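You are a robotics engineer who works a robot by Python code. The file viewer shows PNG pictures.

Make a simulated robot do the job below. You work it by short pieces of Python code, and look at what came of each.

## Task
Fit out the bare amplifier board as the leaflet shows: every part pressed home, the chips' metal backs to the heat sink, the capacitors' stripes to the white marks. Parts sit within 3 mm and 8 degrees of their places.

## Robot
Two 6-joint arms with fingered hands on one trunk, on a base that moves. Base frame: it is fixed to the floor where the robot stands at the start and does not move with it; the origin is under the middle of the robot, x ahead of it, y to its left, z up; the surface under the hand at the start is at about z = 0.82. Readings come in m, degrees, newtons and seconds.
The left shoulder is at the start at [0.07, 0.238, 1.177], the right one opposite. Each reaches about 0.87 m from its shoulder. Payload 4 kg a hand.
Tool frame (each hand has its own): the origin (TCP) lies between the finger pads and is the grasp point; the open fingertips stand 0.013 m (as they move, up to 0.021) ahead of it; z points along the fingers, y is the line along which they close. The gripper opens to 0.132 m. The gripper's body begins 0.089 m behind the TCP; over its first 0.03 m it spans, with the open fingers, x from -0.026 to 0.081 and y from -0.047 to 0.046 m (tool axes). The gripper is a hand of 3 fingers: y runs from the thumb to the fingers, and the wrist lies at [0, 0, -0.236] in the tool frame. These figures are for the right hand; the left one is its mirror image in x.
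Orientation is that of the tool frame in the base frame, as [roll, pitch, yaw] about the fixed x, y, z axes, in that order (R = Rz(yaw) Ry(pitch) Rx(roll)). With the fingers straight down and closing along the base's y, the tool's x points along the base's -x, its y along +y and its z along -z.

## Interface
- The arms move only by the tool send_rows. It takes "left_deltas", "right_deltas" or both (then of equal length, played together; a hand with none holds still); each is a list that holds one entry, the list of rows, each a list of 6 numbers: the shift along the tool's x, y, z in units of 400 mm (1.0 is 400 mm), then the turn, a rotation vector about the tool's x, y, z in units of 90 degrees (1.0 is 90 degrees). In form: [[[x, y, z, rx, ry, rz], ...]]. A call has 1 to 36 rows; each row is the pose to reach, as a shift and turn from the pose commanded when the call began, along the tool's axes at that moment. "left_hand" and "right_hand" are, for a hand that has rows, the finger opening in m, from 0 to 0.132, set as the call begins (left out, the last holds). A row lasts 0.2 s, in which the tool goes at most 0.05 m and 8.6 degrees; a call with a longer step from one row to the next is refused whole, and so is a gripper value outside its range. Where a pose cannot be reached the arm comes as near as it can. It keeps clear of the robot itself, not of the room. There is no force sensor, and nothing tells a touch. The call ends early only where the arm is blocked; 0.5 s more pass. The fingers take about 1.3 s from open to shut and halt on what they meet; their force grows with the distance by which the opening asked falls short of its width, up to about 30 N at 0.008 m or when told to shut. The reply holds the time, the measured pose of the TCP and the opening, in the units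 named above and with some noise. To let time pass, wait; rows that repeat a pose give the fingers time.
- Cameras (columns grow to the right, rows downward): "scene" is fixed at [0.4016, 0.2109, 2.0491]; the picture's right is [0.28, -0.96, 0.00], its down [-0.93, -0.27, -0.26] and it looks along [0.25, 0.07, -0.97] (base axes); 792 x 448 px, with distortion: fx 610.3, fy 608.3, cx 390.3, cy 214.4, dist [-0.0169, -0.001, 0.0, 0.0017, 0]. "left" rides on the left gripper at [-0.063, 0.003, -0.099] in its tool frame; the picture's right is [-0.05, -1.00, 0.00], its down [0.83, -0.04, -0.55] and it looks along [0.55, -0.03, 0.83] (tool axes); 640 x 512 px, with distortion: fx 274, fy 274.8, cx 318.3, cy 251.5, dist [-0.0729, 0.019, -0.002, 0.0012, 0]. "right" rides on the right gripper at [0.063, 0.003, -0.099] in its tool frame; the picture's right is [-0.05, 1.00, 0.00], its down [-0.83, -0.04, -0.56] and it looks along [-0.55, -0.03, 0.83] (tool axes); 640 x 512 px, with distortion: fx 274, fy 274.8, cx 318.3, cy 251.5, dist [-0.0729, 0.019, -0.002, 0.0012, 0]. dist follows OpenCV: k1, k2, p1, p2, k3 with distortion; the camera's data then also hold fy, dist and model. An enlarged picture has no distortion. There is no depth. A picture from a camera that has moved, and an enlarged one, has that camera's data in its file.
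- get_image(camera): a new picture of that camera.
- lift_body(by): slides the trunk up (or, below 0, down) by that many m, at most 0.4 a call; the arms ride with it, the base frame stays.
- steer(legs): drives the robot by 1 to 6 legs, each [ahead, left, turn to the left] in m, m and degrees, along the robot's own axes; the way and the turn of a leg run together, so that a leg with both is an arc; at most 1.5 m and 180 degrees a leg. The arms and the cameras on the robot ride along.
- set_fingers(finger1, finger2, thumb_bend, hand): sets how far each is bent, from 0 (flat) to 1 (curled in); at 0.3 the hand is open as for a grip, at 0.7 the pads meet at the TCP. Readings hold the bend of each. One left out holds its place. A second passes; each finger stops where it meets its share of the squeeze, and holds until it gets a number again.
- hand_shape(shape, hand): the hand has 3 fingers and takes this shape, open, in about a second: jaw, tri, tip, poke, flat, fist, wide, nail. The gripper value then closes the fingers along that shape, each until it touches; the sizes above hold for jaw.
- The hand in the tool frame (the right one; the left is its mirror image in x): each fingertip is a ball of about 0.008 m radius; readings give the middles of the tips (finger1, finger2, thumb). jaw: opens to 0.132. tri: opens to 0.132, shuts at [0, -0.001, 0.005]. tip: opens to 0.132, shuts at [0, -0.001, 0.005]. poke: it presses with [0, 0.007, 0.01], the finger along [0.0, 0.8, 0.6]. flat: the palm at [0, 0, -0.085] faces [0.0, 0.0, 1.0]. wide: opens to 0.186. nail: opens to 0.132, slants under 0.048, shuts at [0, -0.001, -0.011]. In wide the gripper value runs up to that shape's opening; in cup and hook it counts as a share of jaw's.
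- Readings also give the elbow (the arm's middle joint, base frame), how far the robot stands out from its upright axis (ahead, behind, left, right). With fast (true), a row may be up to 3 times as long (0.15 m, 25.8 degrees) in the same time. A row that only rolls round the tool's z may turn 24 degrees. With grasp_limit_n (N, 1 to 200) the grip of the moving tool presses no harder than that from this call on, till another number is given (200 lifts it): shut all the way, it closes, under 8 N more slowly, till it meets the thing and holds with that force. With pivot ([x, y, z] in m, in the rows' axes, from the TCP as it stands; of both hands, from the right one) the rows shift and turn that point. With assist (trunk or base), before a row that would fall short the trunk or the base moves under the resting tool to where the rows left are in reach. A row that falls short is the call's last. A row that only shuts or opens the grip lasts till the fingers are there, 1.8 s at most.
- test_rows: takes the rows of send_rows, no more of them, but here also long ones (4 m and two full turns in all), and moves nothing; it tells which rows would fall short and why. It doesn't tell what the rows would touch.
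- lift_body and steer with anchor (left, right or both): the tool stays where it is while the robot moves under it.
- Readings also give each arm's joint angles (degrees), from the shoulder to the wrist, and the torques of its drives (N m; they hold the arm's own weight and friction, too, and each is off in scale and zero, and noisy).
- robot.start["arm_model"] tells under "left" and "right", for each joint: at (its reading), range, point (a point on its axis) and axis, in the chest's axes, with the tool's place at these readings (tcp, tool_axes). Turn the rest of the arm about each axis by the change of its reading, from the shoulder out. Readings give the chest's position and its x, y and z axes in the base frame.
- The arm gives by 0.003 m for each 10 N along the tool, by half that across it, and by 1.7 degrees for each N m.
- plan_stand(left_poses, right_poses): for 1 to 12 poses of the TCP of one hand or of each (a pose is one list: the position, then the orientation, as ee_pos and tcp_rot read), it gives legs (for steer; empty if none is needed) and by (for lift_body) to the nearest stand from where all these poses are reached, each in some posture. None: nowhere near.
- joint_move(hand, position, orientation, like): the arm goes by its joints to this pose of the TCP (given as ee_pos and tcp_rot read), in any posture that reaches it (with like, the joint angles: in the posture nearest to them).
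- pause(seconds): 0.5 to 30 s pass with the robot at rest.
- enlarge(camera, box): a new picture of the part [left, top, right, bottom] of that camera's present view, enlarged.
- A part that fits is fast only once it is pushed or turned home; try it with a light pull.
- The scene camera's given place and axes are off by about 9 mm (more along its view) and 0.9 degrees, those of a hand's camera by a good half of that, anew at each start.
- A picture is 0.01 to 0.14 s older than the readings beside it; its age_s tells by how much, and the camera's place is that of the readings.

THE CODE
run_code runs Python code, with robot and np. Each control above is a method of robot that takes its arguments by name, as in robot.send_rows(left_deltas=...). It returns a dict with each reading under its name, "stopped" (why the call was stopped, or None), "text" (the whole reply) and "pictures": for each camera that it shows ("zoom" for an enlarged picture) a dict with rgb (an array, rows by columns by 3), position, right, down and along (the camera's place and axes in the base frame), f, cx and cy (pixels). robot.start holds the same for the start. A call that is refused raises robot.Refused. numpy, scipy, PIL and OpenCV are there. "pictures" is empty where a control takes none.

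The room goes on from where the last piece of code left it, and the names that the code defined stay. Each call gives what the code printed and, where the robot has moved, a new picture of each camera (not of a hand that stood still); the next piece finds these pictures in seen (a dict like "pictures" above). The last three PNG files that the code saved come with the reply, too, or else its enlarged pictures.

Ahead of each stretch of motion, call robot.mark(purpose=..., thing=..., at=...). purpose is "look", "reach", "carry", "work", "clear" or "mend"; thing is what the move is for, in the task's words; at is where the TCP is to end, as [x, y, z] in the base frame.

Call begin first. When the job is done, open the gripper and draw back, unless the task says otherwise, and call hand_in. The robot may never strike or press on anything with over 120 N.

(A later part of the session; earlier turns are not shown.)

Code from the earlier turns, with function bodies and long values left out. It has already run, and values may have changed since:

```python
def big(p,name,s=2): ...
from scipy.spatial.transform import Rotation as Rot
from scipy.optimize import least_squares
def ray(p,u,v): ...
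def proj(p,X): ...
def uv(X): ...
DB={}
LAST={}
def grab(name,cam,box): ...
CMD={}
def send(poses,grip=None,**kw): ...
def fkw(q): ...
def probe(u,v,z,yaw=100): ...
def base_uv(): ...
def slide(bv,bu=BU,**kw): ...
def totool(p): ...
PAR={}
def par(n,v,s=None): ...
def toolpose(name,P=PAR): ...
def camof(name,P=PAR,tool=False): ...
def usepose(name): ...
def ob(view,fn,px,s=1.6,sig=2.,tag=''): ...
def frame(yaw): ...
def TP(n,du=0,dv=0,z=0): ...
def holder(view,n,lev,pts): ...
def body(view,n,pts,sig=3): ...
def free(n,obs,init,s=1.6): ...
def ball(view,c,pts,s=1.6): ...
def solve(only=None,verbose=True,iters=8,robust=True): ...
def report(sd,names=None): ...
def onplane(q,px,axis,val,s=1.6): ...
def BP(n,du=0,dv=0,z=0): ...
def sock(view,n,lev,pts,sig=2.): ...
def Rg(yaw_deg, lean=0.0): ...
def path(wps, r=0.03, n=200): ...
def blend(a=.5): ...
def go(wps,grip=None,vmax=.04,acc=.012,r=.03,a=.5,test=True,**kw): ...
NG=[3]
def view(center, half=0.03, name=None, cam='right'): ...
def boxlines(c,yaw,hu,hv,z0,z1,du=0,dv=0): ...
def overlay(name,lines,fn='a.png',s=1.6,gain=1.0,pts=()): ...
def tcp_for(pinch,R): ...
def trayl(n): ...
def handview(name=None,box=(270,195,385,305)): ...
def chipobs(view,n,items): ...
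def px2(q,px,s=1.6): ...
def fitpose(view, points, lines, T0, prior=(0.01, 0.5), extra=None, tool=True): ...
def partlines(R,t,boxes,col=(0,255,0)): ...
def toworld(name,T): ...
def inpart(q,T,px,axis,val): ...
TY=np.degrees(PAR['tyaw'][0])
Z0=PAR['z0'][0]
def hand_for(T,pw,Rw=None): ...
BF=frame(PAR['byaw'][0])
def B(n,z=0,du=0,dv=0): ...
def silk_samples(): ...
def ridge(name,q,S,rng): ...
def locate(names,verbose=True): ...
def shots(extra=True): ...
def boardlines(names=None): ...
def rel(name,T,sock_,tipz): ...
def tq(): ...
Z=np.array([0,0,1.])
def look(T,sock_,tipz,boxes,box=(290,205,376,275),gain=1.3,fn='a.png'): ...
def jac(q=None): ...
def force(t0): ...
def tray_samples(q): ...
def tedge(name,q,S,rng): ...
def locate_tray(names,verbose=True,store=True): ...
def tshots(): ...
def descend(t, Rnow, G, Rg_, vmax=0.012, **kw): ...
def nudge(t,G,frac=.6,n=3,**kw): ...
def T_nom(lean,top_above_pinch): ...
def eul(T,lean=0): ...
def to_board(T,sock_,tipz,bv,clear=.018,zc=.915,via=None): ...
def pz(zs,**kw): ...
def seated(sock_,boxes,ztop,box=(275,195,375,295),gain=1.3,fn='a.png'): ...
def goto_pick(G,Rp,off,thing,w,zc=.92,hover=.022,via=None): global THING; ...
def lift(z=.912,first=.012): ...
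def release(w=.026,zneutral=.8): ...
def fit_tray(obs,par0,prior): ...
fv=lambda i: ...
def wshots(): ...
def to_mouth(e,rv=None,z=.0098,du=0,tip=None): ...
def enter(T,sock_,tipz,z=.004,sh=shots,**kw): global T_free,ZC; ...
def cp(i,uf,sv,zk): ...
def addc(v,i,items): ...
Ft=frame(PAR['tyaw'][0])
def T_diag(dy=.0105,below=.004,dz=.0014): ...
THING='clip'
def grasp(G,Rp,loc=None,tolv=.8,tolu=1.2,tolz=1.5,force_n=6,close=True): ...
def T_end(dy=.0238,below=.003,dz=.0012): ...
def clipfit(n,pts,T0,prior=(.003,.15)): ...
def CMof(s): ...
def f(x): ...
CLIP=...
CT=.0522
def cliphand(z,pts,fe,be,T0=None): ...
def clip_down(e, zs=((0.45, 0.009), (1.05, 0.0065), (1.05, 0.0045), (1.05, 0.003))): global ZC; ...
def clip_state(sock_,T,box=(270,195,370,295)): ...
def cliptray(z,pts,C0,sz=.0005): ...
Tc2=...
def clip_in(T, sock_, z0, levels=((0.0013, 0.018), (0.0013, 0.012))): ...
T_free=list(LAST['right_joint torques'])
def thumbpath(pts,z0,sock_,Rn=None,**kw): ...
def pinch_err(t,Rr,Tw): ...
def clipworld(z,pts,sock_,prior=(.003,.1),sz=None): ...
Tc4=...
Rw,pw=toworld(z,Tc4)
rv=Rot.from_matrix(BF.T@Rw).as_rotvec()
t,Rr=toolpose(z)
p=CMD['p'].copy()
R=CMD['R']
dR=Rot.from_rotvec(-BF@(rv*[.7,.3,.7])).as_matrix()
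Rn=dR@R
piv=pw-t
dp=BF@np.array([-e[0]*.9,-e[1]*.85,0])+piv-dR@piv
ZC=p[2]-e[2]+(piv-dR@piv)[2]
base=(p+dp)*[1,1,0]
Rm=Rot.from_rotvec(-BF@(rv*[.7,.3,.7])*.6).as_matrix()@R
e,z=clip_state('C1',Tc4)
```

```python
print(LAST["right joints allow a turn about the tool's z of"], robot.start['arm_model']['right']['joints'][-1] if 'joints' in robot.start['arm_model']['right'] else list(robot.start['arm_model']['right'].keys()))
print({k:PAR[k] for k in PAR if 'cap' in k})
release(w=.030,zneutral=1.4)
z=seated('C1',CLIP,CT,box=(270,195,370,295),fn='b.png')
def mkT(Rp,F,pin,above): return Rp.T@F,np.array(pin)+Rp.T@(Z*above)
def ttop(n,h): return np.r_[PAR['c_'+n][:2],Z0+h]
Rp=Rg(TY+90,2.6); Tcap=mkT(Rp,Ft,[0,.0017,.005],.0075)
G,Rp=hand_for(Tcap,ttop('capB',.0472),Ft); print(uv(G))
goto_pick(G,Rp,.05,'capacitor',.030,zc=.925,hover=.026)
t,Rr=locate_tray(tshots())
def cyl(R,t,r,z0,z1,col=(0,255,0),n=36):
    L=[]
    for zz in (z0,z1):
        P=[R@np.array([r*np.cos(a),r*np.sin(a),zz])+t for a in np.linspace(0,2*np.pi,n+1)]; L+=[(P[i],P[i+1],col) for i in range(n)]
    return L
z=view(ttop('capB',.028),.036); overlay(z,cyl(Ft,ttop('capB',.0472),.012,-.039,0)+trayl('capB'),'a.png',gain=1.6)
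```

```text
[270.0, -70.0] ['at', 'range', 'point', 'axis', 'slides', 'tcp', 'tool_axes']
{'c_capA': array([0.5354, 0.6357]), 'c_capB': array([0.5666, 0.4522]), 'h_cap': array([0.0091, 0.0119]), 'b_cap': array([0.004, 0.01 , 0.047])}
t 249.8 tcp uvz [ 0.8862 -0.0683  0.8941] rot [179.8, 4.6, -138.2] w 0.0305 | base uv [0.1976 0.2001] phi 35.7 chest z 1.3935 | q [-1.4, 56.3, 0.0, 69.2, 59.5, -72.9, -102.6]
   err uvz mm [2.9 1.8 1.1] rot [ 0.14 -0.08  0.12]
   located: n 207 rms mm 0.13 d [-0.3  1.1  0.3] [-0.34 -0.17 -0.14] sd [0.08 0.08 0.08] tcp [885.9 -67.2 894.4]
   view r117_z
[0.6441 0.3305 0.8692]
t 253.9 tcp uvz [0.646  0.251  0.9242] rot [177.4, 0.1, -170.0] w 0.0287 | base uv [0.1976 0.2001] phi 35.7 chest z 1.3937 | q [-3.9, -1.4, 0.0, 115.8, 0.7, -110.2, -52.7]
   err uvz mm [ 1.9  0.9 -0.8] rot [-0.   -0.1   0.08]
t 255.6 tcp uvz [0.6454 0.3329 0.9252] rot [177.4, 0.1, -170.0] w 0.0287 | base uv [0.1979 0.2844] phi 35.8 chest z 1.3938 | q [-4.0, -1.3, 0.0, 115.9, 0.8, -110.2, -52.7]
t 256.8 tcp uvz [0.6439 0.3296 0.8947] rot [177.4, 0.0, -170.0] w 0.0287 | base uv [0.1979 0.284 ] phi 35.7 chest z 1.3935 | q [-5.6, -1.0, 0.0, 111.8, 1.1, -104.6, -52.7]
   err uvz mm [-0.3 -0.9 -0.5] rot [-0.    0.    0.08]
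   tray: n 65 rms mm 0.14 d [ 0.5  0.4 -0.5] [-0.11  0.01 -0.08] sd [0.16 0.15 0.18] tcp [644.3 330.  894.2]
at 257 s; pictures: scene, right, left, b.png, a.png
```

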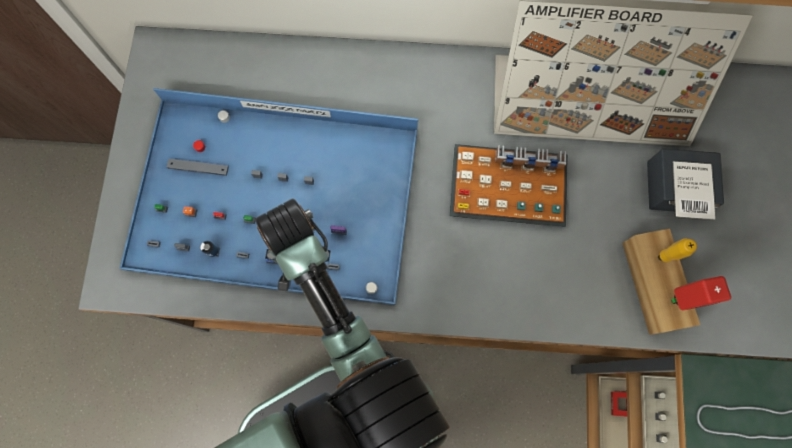

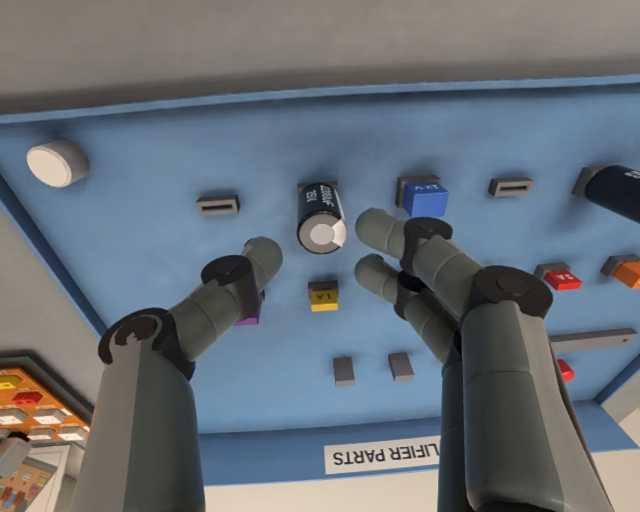

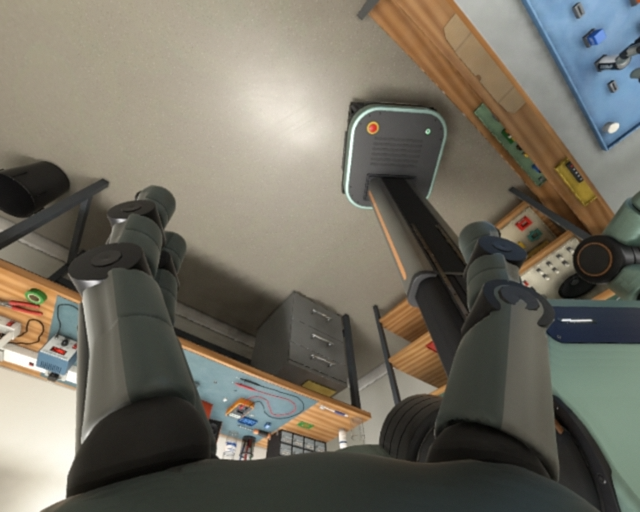

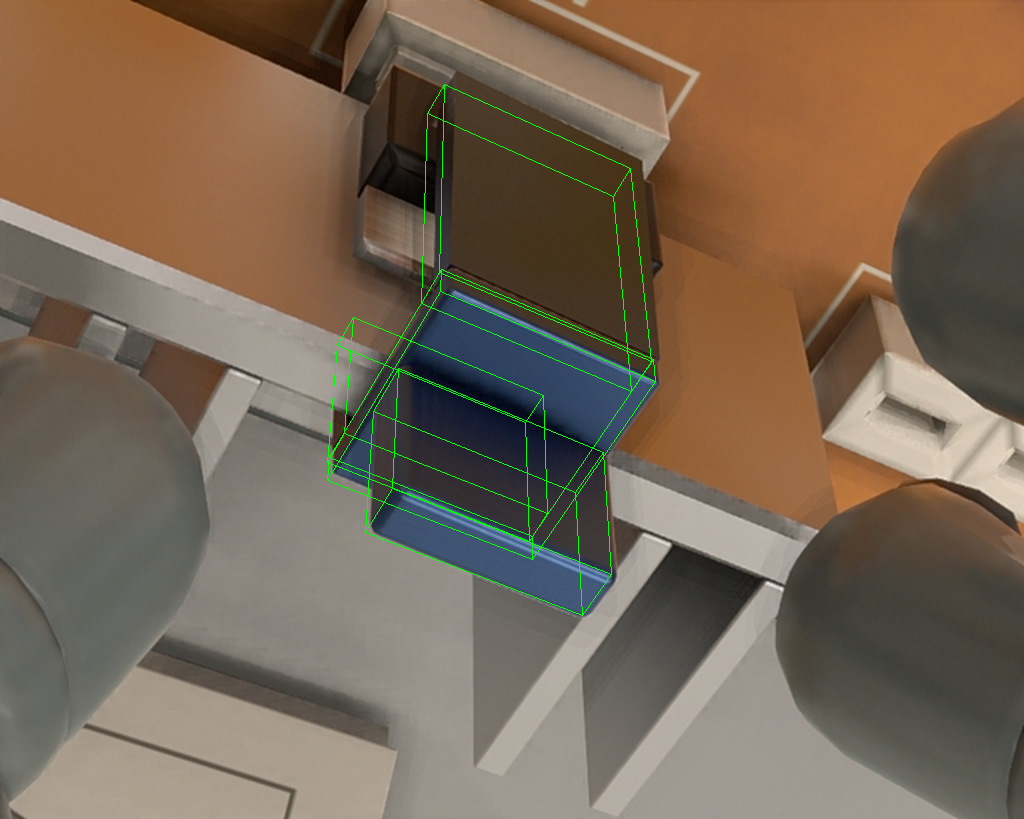

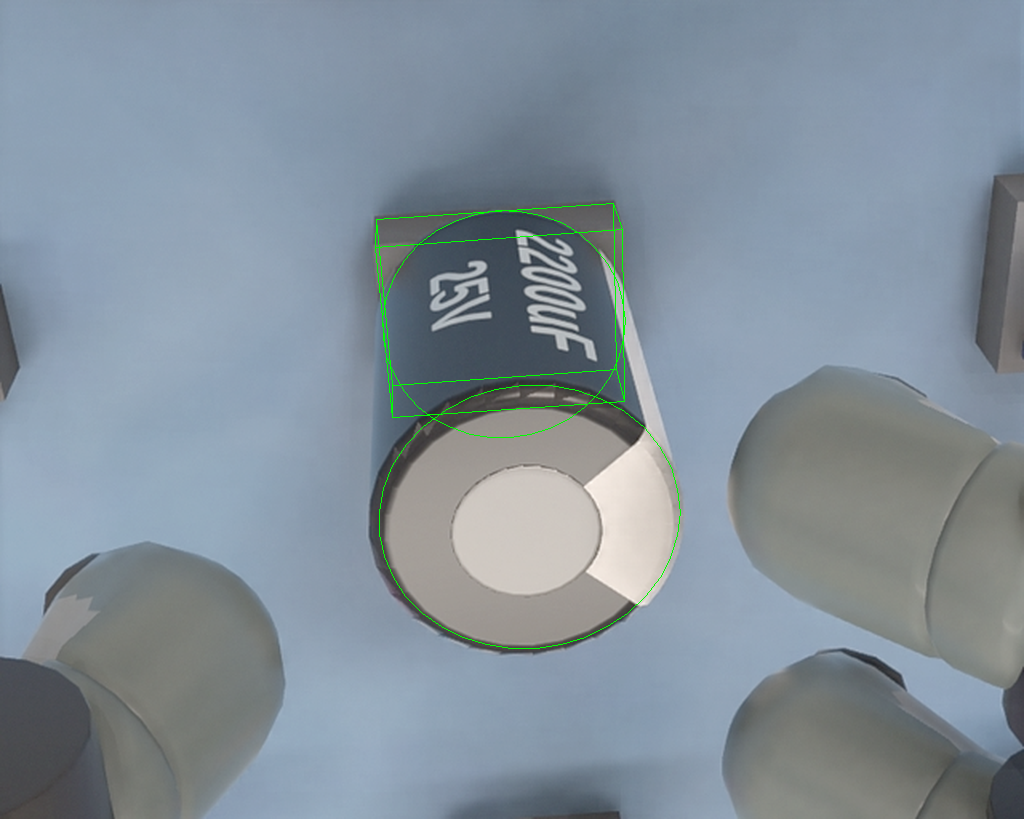

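```python
def circ_res(q,R,t,r,zz,px):
    o,d=ray(q,*px2(q,px)); o=R.T@(o-t); d=R.T@d; P=o+d*(zz-o[2])/d[2]
    X=np.r_[P[:2]/np.linalg.norm(P[:2])*r,zz]; tg=np.array([-X[1],X[0],0])/r
    a,b=proj(q,np.array([R@X+t,R@(X+tg*1e-4)+t])); u_=(b-a)/np.linalg.norm(b-a); e=px2(q,px)-a; return (u_[0]*e[1]-u_[1]*e[0])/1.3
def sil_res(q,R,t,r,px):
    o,d=ray(q,*px2(q,px)); n=np.cross(d,R[:,2]); n/=np.linalg.norm(n); return (abs((o-t)@n)-r)/np.linalg.norm(t-o)*q['f']/1.3
CAPM=dict(r=.0125,ri=.006,zb=-.039,al=np.radians(40),ro=.0118)
def cap_res(q,R,t,M,inner=(),bottom=(),sil=(),si=(),so=()):
    r=[circ_res(q,R,t,M['ri'],0,p) for p in inner]+[circ_res(q,R,t,M['r'],M['zb'],p) for p in bottom]+[sil_res(q,R,t,M['r'],p) for p in sil]
    for pts,rad in ((si,M['ri']),(so,M['ro'])):
        for s,p in zip((-1,1),pts):
            if p is not None: r+=list((proj(q,R@np.array([s*rad*np.sin(M['al']),rad*np.cos(M['al']),0])+t)[0]-px2(q,p))/1.3)
    return r
ob=dict(inner=[(452,530),(527,465),(602,528),(527,596)],bottom=[(503,210),(440,231),(575,232)],sil=[(375,430),(381,335),(650,385),(631,310)],si=[(585,486),(587,572)],so=[(643,438),(639,603)])
q=camof(z); C0=ttop('capB',.0472)
def f(x):
    R=Ft@Rot.from_rotvec(x[3:6]).as_matrix(); t=C0+x[:3]; M=dict(r=x[6],ri=x[7],zb=x[8],al=x[9],ro=x[10])
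    foot=t+R@[0,0,-.044]-C0
    return np.r_[cap_res(q,R,t,M,**ob),foot[:2]/.0003,x[2]/.0007,x[3:5]/.01,x[5]/.1,(x[8]+.039)/.001]
s=least_squares(f,np.r_[np.zeros(6),.0125,.006,-.039,.7,.0118],x_scale=[.001]*3+[.02]*3+[.001]*3+[.02,.001]); x=s.x
print(s.fun.round(1)); print((uv(x[:3])*1000).round(1),np.degrees(x[3:6]).round(1),(x[6:9]*1000).round(2),np.degrees(x[9]),x[10])
CAPM=dict(r=x[6],ri=x[7],zb=x[8],al=x[9],ro=x[10]); Ccap=C0+x[:3]*[1,1,1]
def capl(R,t,col=(0,255,0)):
    M=CAPM; L=cyl(R,t,M['r'],M['zb'],-.0008,col)+cyl(R,t,M['ri'],0,0,col)
    for s in(-1,1): L.append((R@np.array([s*M['ri']*np.sin(M['al']),M['ri']*np.cos(M['al']),0])+t,R@np.array([s*M['ro']*np.sin(M['al']),M['ro']*np.cos(M['al']),0])+t,col))
    return L
Tcap=mkT(Rp,Ft,[0,.0017,.005],.0075); G,Rp=hand_for(Tcap,Ccap,Ft)
grasp(G,Rp,close=False,tolv=1.5,tolu=.8)
z=handview(box=(255,170,395,300)); overlay(z,capl(*toworld(z,Tcap)),'a.png',gain=1.6)
```

```text
[ 0.  -0.4 -0.6  0.3  0.8 -0.4 -0.7  0.5 -0.7 -0.1  0.6 -0.  -0.3 -0.4 -1.1 -0.6  0.8  0.7  1.   0.4  0.5  0.7  0.8  0.6 -0.1  0.2]
[ 0.4 -0.2  0.5] [ 0.5  0.4 -0.8] [ 12.34   6.02 -38.8 ] 40.059221731607515 0.011795993937919476
   tray: n 62 rms mm 0.14 d [ 0.5  0.3 -0.5] [-0.09  0.01 -0.08] sd [0.17 0.16 0.19] tcp [644.3 330.  894.2]
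t 259.0 tcp uvz [0.6446 0.3311 0.8712] rot [177.4, 0.1, -170.0] w 0.0287 | base uv [0.1979 0.284 ] phi 35.7 chest z 1.3935 | q [-6.0, -1.1, 0.0, 107.8, 1.0, -100.1, -52.8]
   err uvz mm [0.2 0.3 0.4] rot [-0.   -0.1   0.08]
   tray: n 48 rms mm 0.16 d [ 0.3  0.1 -1.1] [-0.07 -0.01 -0.07] sd [0.17 0.13 0.17] tcp [644.9 331.2 870.1]
   off [0.3 1.  0.4]
at 259 s; pictures: scene, right, a.png
```

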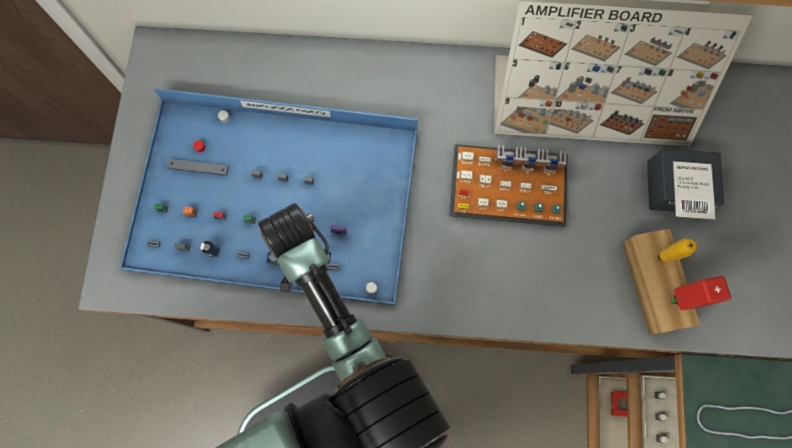

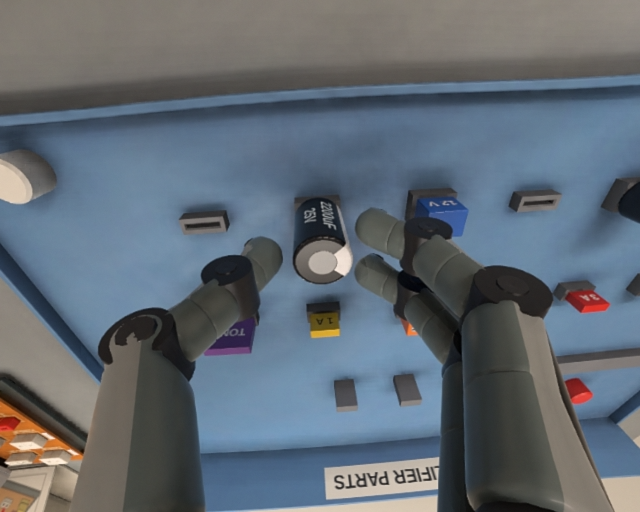

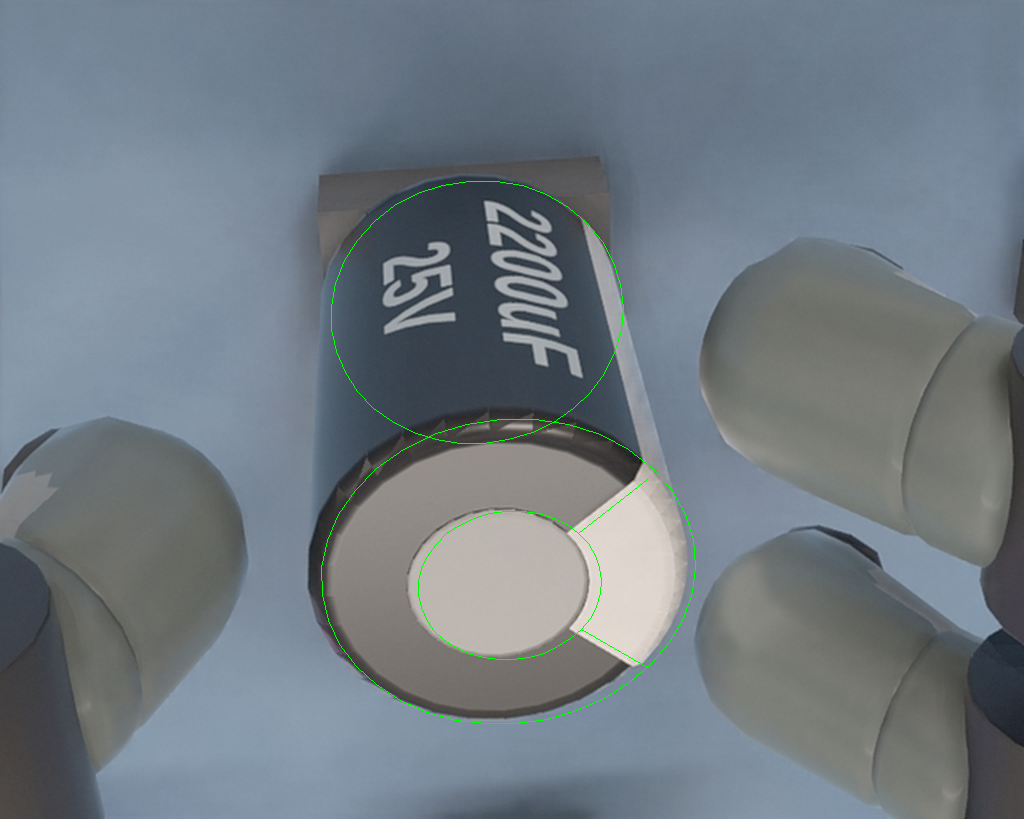

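```python
send([(CMD['p']+Ft@np.array([0,-.0005,0]),CMD['R'])],grip=0.0,grasp_limit_n=9); tq()
z=handview(box=(255,170,395,300)); overlay(z,capl(*toworld(z,Tcap)),'b.png',gain=1.6)
lift(.925)
if LAST['right_gripper_width']>.01:
    to_board(Tcap,'CP1',-.0468,None,clear=.014,zc=.93)
    names=shots(); locate(names); z=names[0]; e,rv=rel(z,Tcap,'CP1',-.0468); overlay(z,capl(*toworld(z,Tcap))+boardlines(['CP1','CP2']),'a.png',gain=1.6)
```

```text
t 260.5 tcp uvz [0.645  0.3291 0.8711] rot [177.4, 0.1, -170.0] w 0.0152 | base uv [0.1979 0.284 ] phi 35.7 chest z 1.3935 | q [-6.1, -1.0, 0.0, 107.8, 1.0, -100.1, -52.8]
   err uvz mm [ 0.6 -1.2  0.3] rot [-0.   -0.1   0.08]
   torques [5.73, -1.2, -0.47, 5.76, -0.06, -0.07, 0.07] tips [[0.0121, 0.016, 0.0048], [-0.012, 0.0161, 0.0059], [0.0001, -0.0175, 0.0036]]
t 262.5 tcp uvz [0.6443 0.3294 0.9243] rot [177.4, 0.1, -170.0] w 0.0153 | base uv [0.1979 0.284 ] phi 35.7 chest z 1.3935 | q [-4.3, -1.3, 0.0, 116.1, 0.8, -110.1, -52.7]
   err uvz mm [-0.  -0.8 -0.7] rot [-0.   -0.1   0.08]
   torques [5.9, -0.7, -0.36, 5.77, 0.03, -0.12, 0.1] tips [[0.0121, 0.016, 0.0048], [-0.012, 0.0161, 0.0059], [0.0001, -0.0175, 0.0036]]
t 266.8 tcp uvz [0.903  0.0141 0.9043] rot [177.2, 0.4, -168.5] w 0.0153 | base uv [0.1979 0.284 ] phi 35.8 chest z 1.394 | q [9.3, 52.9, 0.0, 60.2, 55.5, -80.1, -78.5]
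   err uvz mm [ 0.8 -0.7  1.4] rot [ 0.2  -0.4   0.13]
   located: n 250 rms mm 0.12 d [ 0.4  0.7 -0.2] [-0.01 -0.02 -0.04] sd [0.13 0.07 0.1 ] tcp [903.4  14.8 904.1]
   tip rel socket mm [ 1.5  0.1 23.2] rot [ 0.2 -0.4  0.1]
at 267 s; pictures: scene, right, b.png, a.png
```

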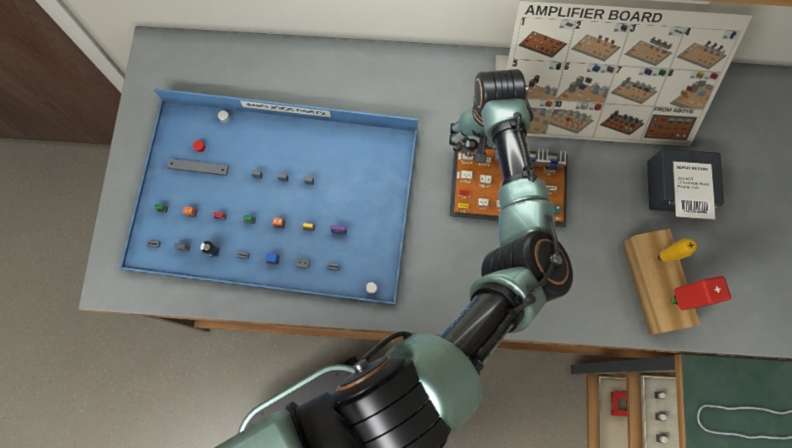

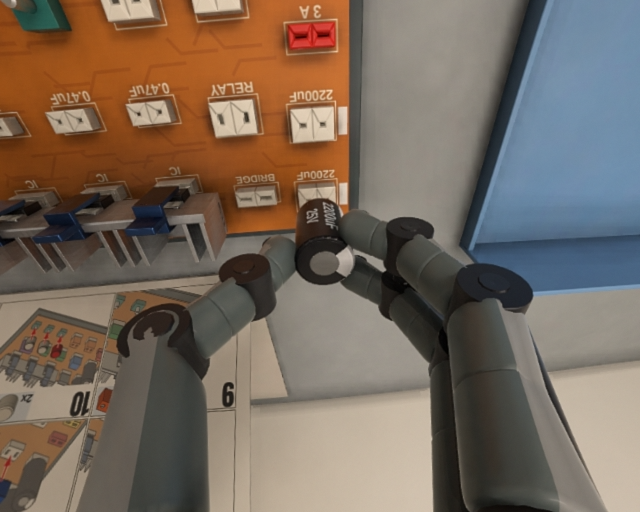

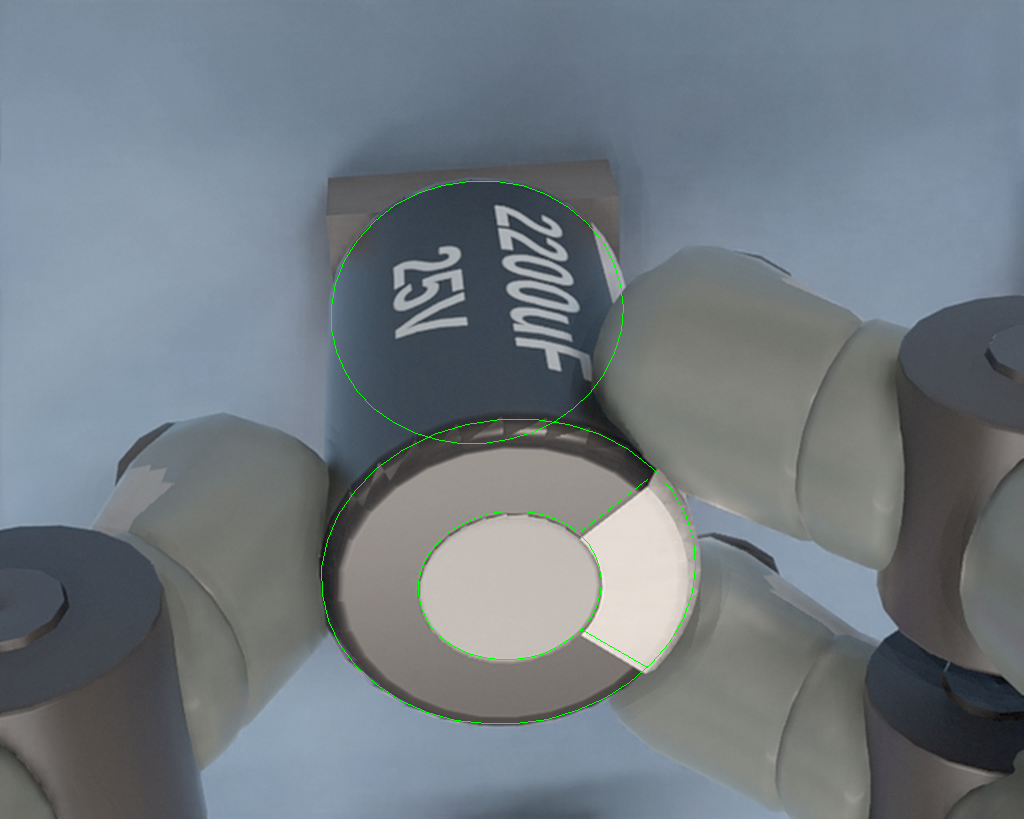

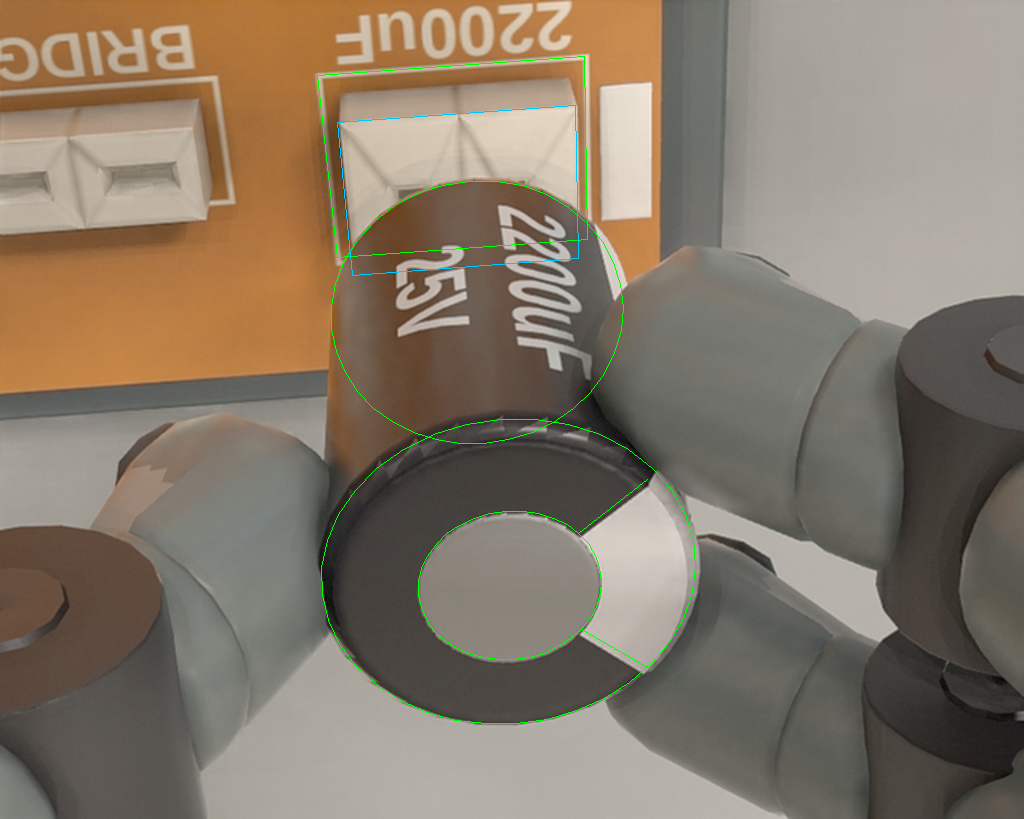

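```python
Tcap1=(Tcap[0]@Rot.from_rotvec([.006,0,0]).as_matrix(),Tcap[1])
e,rv=rel(z,Tcap1,'CP1',-.0468)
to_mouth(e,z=.0105)
enter(Tcap1,'CP1',-.0468,z=.003,grip=0.0,grasp_limit_n=9)
names=shots(); locate(names); z=names[0]; e,rv=rel(z,Tcap1,'CP1',-.0468); overlay(z,capl(*toworld(z,Tcap1))+boardlines(['CP1']),'a.png',gain=1.6)
```

```text
tip rel socket mm [ 1.5  0.4 23.2] rot [ 0.5 -0.4  0.1]
t 268.0 tcp uvz [0.9006 0.0134 0.8905] rot [177.2, 0.4, -168.5] w 0.0153 | base uv [0.1979 0.284 ] phi 35.7 chest z 1.394 | q [9.4, 51.7, 0.0, 58.5, 54.6, -78.8, -79.5]
   err uvz mm [-0.1 -1.   0.2] rot [ 0.2  -0.4   0.13]
   located: n 240 rms mm 0.11 d [-0.1  0.4  0.6] [ 0.02 -0.02 -0.05] sd [0.1  0.05 0.09] tcp [900.5  13.8 891.1]
   tip rel socket mm [-1.4 -0.6 10.2] rot [ 0.6 -0.4  0.1]
t 269.7 tcp uvz [0.9018 0.0146 0.8867] rot [177.2, 0.4, -168.5] w 0.0155 | base uv [0.1979 0.284 ] phi 35.7 chest z 1.3936 | q [10.9, 50.6, 0.0, 56.5, 53.3, -78.4, -80.6]
   err uvz mm [-0.  -0.4  3.6] rot [ 0.2  -0.4   0.13]
   hand pushes with uvz N [ 0.2  0.5 -4.2]
   located: n 230 rms mm 0.11 d [ 1.   0.1 -0.3] [ 0.   -0.05 -0.06] sd [0.1  0.05 0.1 ] tcp [902.9  14.6 886.4]
   tip rel socket mm [1.  0.2 5.5] rot [ 0.5 -0.5  0.1]
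at 270 s; pictures: scene, right, a.png
```

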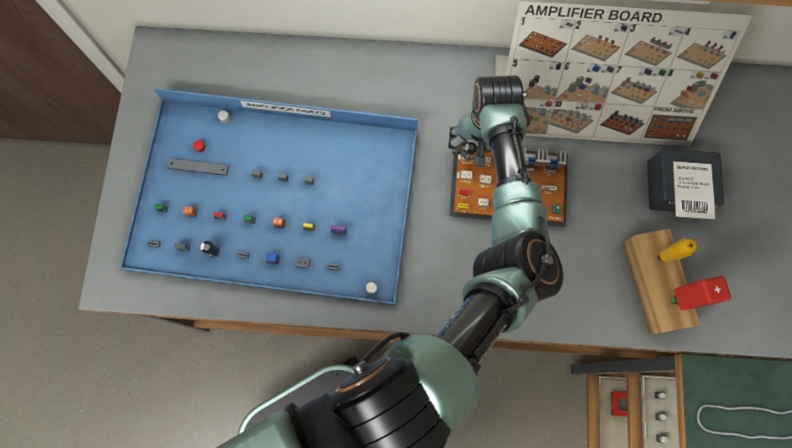

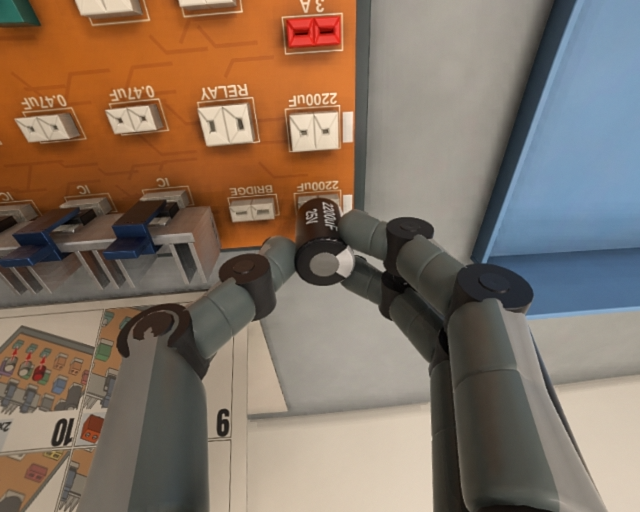

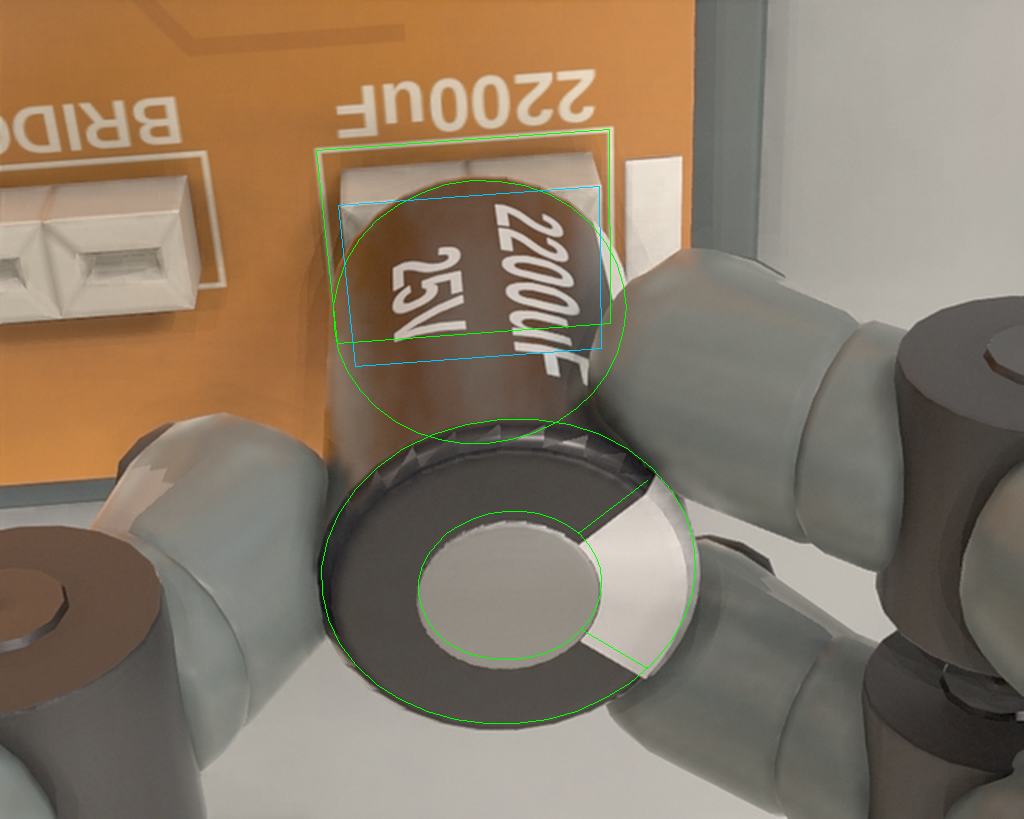

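```python
def press(e,zs,lim=14,f=.8):
    p=CMD['p']*[1,1,0]; R=CMD['R']; d=BF@np.array([-e[0],-e[1],0])*f
    send([(p+d*min(1,(k+1)/2)+Z*(ZC+h/1000),R) for k,h in enumerate(zs)],grip=0.0,grasp_limit_n=lim); force(T_free)
press(e,[2,.5,-1,-2.5,-4,-5.5,-6.5,-6.5])
names=shots(); locate(names); z=names[0]; e,rv=rel(z,Tcap1,'CP1',-.0468); overlay(z,capl(*toworld(z,Tcap1))+capl(BF,B('CP1',.0476),(255,0,255)),'a.png',gain=1.6)
```

```text
t 271.4 tcp uvz [0.9019 0.0145 0.8802] rot [177.3, 0.1, -168.4] w 0.0167 | base uv [0.1979 0.284 ] phi 35.7 chest z 1.394 | q [12.1, 49.7, 0.0, 54.6, 52.2, -78.2, -81.8]
   err uvz mm [ 0.9 -0.3  6.6] rot [ 0.1  -0.1   0.23]
   hand pushes with uvz N [ -0.4   0.6 -10.6]
   located: n 221 rms mm 0.11 d [0.6 0.4 0.5] [-0.02 -0.09 -0.05] sd [0.1  0.05 0.09] tcp [902.5  14.8 880.7]
   tip rel socket mm [ 0.4  0.3 -0.3] rot [ 0.4 -0.2  0.2]
at 271 s; pictures: scene, right, a.png
```

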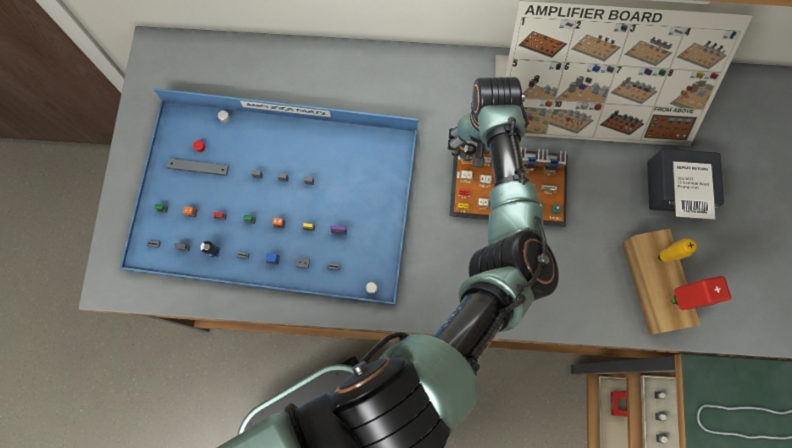

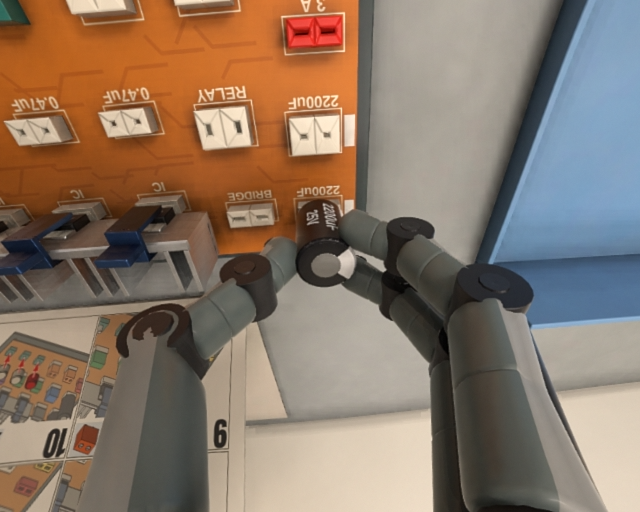

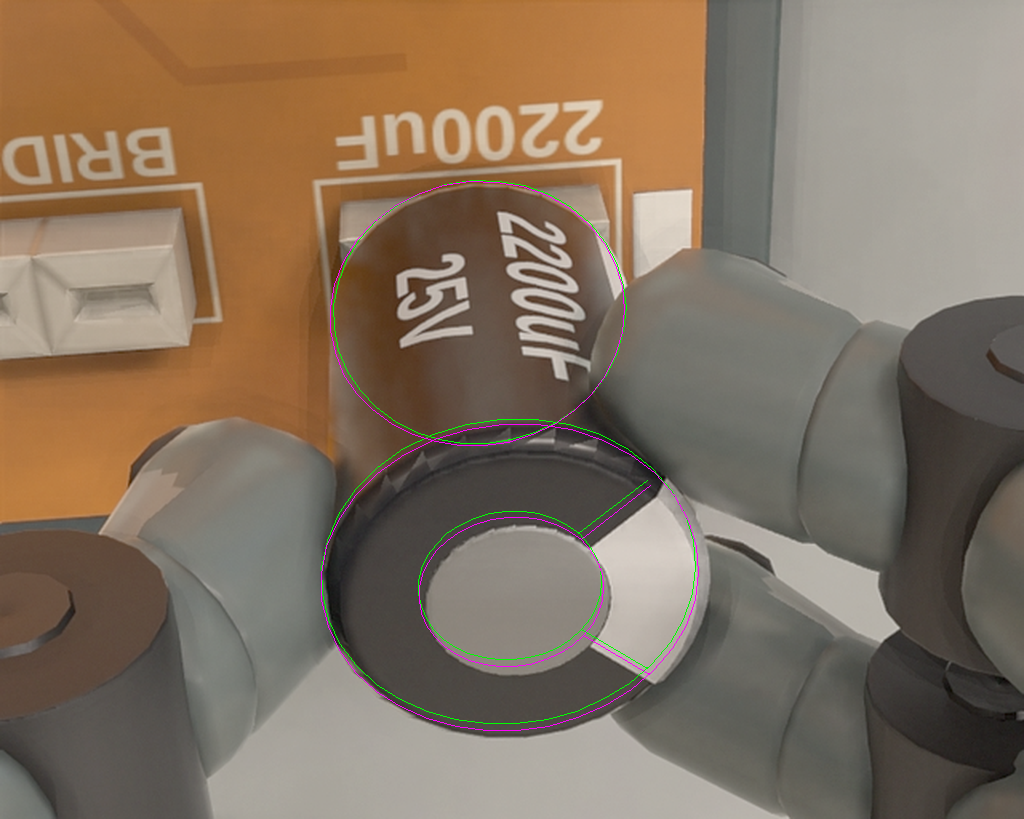

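```python
pz([-4,-1.5,.5,2,3.2,3.6])
names=shots(); locate(names); z=names[0]; e,rv=rel(z,Tcap1,'CP1',-.0468); overlay(z,capl(*toworld(z,Tcap1))+capl(BF,B('CP1',.048),(255,0,255)),'a.png',gain=1.6)
```

```text
t 272.6 tcp uvz [0.9004 0.0139 0.8817] rot [177.2, -0.3, -168.5] w 0.016 | base uv [0.1979 0.284 ] phi 35.8 chest z 1.3933 | q [10.9, 50.3, 0.0, 56.2, 53.2, -78.7, -80.7]
   err uvz mm [-0.7 -0.8 -2. ] rot [0.2  0.3  0.13]
   hand pushes with uvz N [-1.8 -0.2  5.7]
   located: n 225 rms mm 0.11 d [1.3 0.7 0.3] [-0.01 -0.16 -0.05] sd [0.1  0.05 0.1 ] tcp [901.7  14.7 882. ]
   tip rel socket mm [-0.6  0.3  1. ] rot [0.5 0.1 0.1]
at 273 s; pictures: scene, a.png
```

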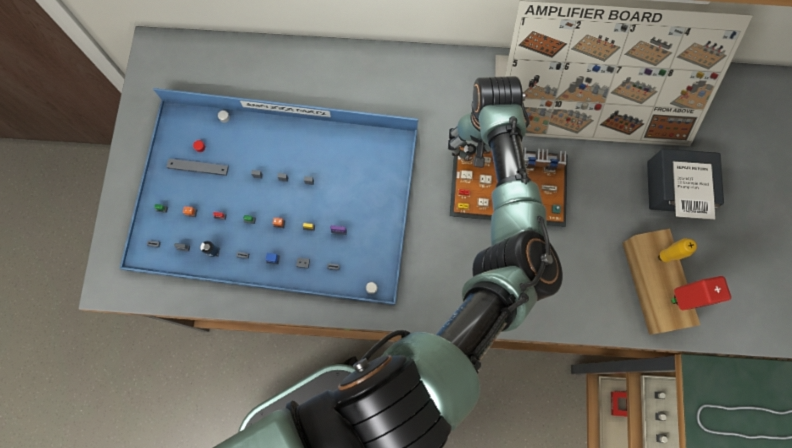

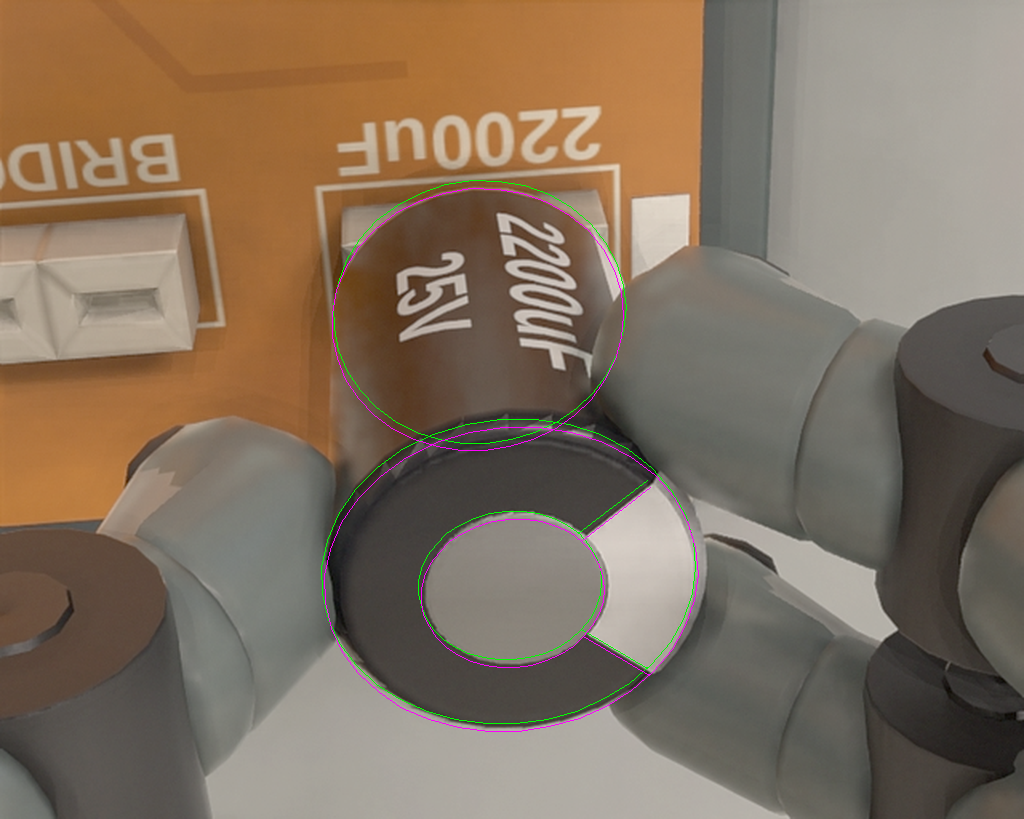

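```python
release(w=.030,zneutral=.8)
CA=ttop('capA',.0477); G,Rp=hand_for(Tcap,CA,Ft)
goto_pick(G,Rp,.05,'capacitor',.030,zc=.925,hover=.026)
t,Rr=locate_tray(tshots())
z=view(ttop('capA',.028),.036); overlay(z,capl(Ft,CA)+trayl('capA'),'a.png',gain=1.6)
```

```text
t 273.7 tcp uvz [0.9018 0.0126 0.882 ] rot [177.3, -0.3, -168.5] w 0.028 | base uv [0.1979 0.284 ] phi 35.7 chest z 1.394 | q [11.2, 50.3, 0.0, 55.8, 53.0, -78.6, -81.0]
   err uvz mm [ 0.7 -2.1  1.1] rot [0.1  0.3  0.13]
t 277.7 tcp uvz [0.6502 0.3345 0.924 ] rot [177.7, 0.2, -170.2] w 0.0283 | base uv [0.1979 0.284 ] phi 35.8 chest z 1.3937 | q [-2.9, -1.6, 0.0, 114.7, 0.2, -110.2, -52.8]
   err uvz mm [ 0.7  0.4 -1. ] rot [-0.3  -0.19 -0.12]
t 279.8 tcp uvz [0.6478 0.5194 0.9241] rot [177.7, 0.1, -170.0] w 0.0283 | base uv [0.1951 0.4666] phi 36.0 chest z 1.3935 | q [-3.0, -1.4, 0.0, 114.8, 0.6, -110.0, -52.7]
t 281.0 tcp uvz [0.65   0.5157 0.8964] rot [177.1, 0.0, -170.0] w 0.0283 | base uv [0.1952 0.4665] phi 36.0 chest z 1.3927 | q [-4.2, -0.2, 0.0, 110.7, 2.2, -104.6, -52.2]
   err uvz mm [ 0.4 -0.8  0.7] rot [ 0.3  -0.01  0.08]
   tray: n 50 rms mm 0.16 d [-0.4  1.2 -1.2] [-0.07 -0.02 -0.01] sd [0.21 0.19 0.16] tcp [649.5 516.9 895.2]
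at 281 s; pictures: scene, right, left, a.png
```

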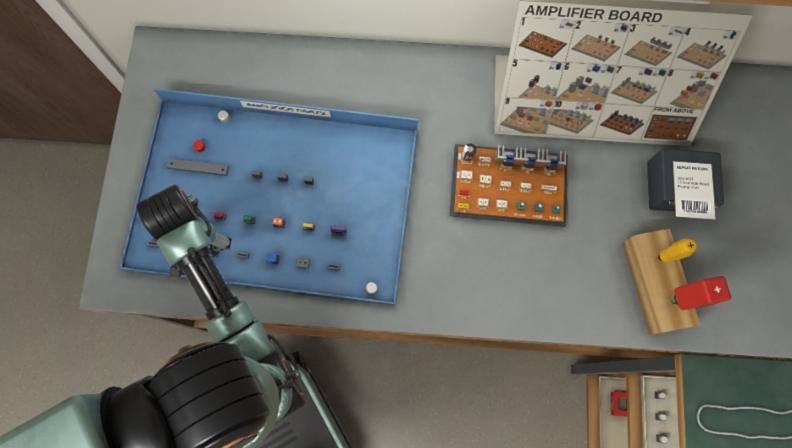

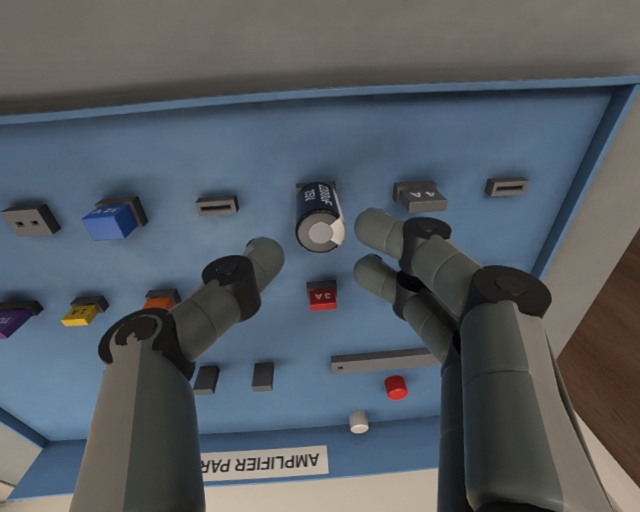

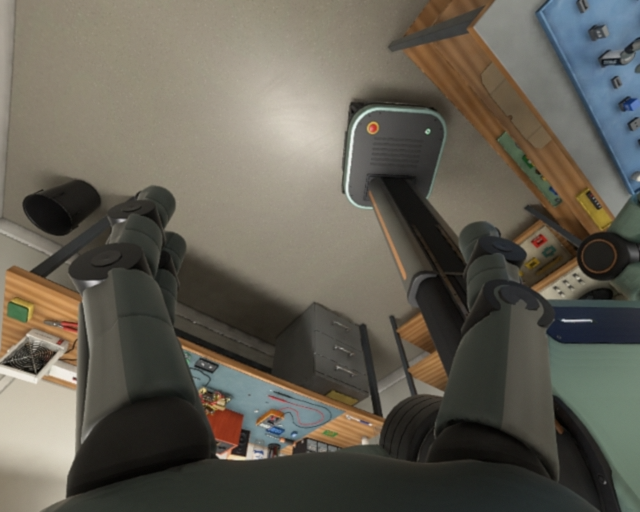

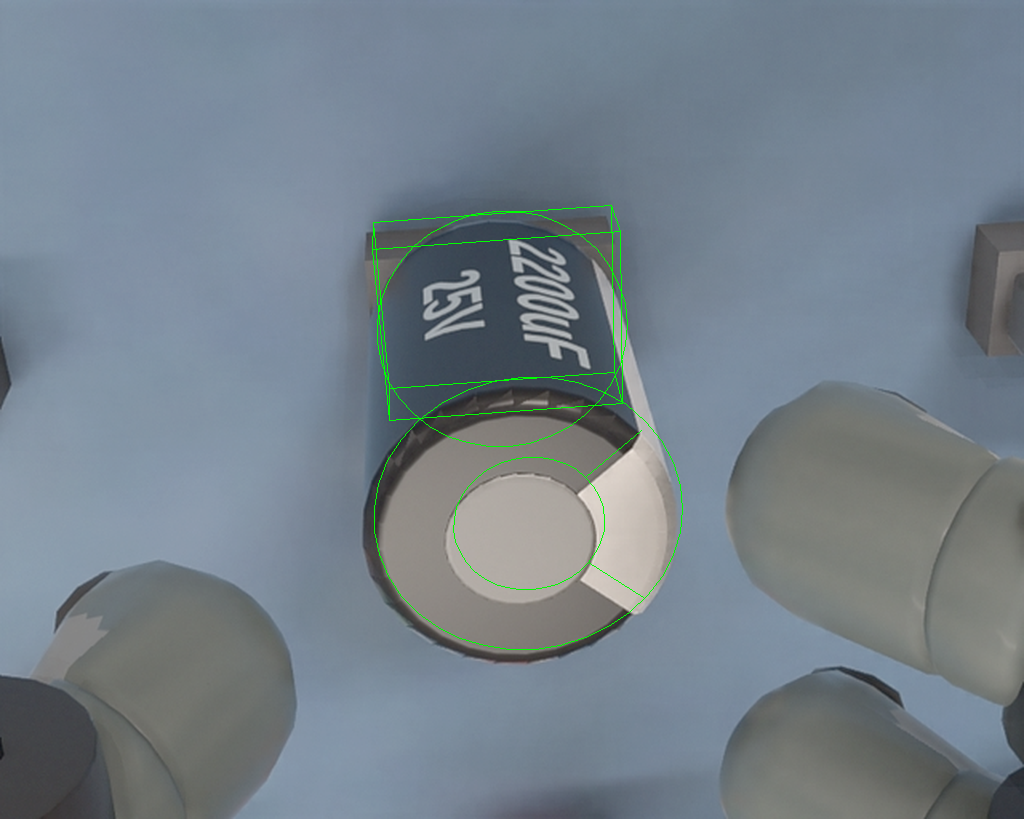

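```python
grasp(G,Rp,close=False,tolv=1.5,tolu=.8)
z=handview(box=(255,170,395,300)); overlay(z,capl(*toworld(z,Tcap)),'a.png',gain=1.6)
# record the knobs while they are in view
g='r%d'%(NG[0]-1); grab(g+'_k','right',[330,370,450,470]); big(DB[g+'_k'],'b.png',1.6); KN1=g+'_k'
```

```text
tray: n 61 rms mm 0.17 d [-0.7  1.2 -1.1] [-0.08 -0.06 -0.11] sd [0.19 0.18 0.15] tcp [649.3 516.9 895.3]
t 282.5 tcp uvz [0.6488 0.5155 0.8713] rot [177.1, 0.0, -170.0] w 0.0283 | base uv [0.1952 0.4665] phi 36.0 chest z 1.3927 | q [-5.0, -0.1, 0.0, 106.9, 2.3, -100.0, -52.3]
   err uvz mm [-1.  -0.7  1.1] rot [ 0.3  -0.01  0.08]
   tray: n 49 rms mm 0.11 d [ 0.1  1.  -1.2] [-0.07  0.   -0.11] sd [0.13 0.15 0.14] tcp [648.9 516.4 870.1]
   off [-0.7 -0.1  0.3]
at 283 s; pictures: scene, right, a.png, b.png
```

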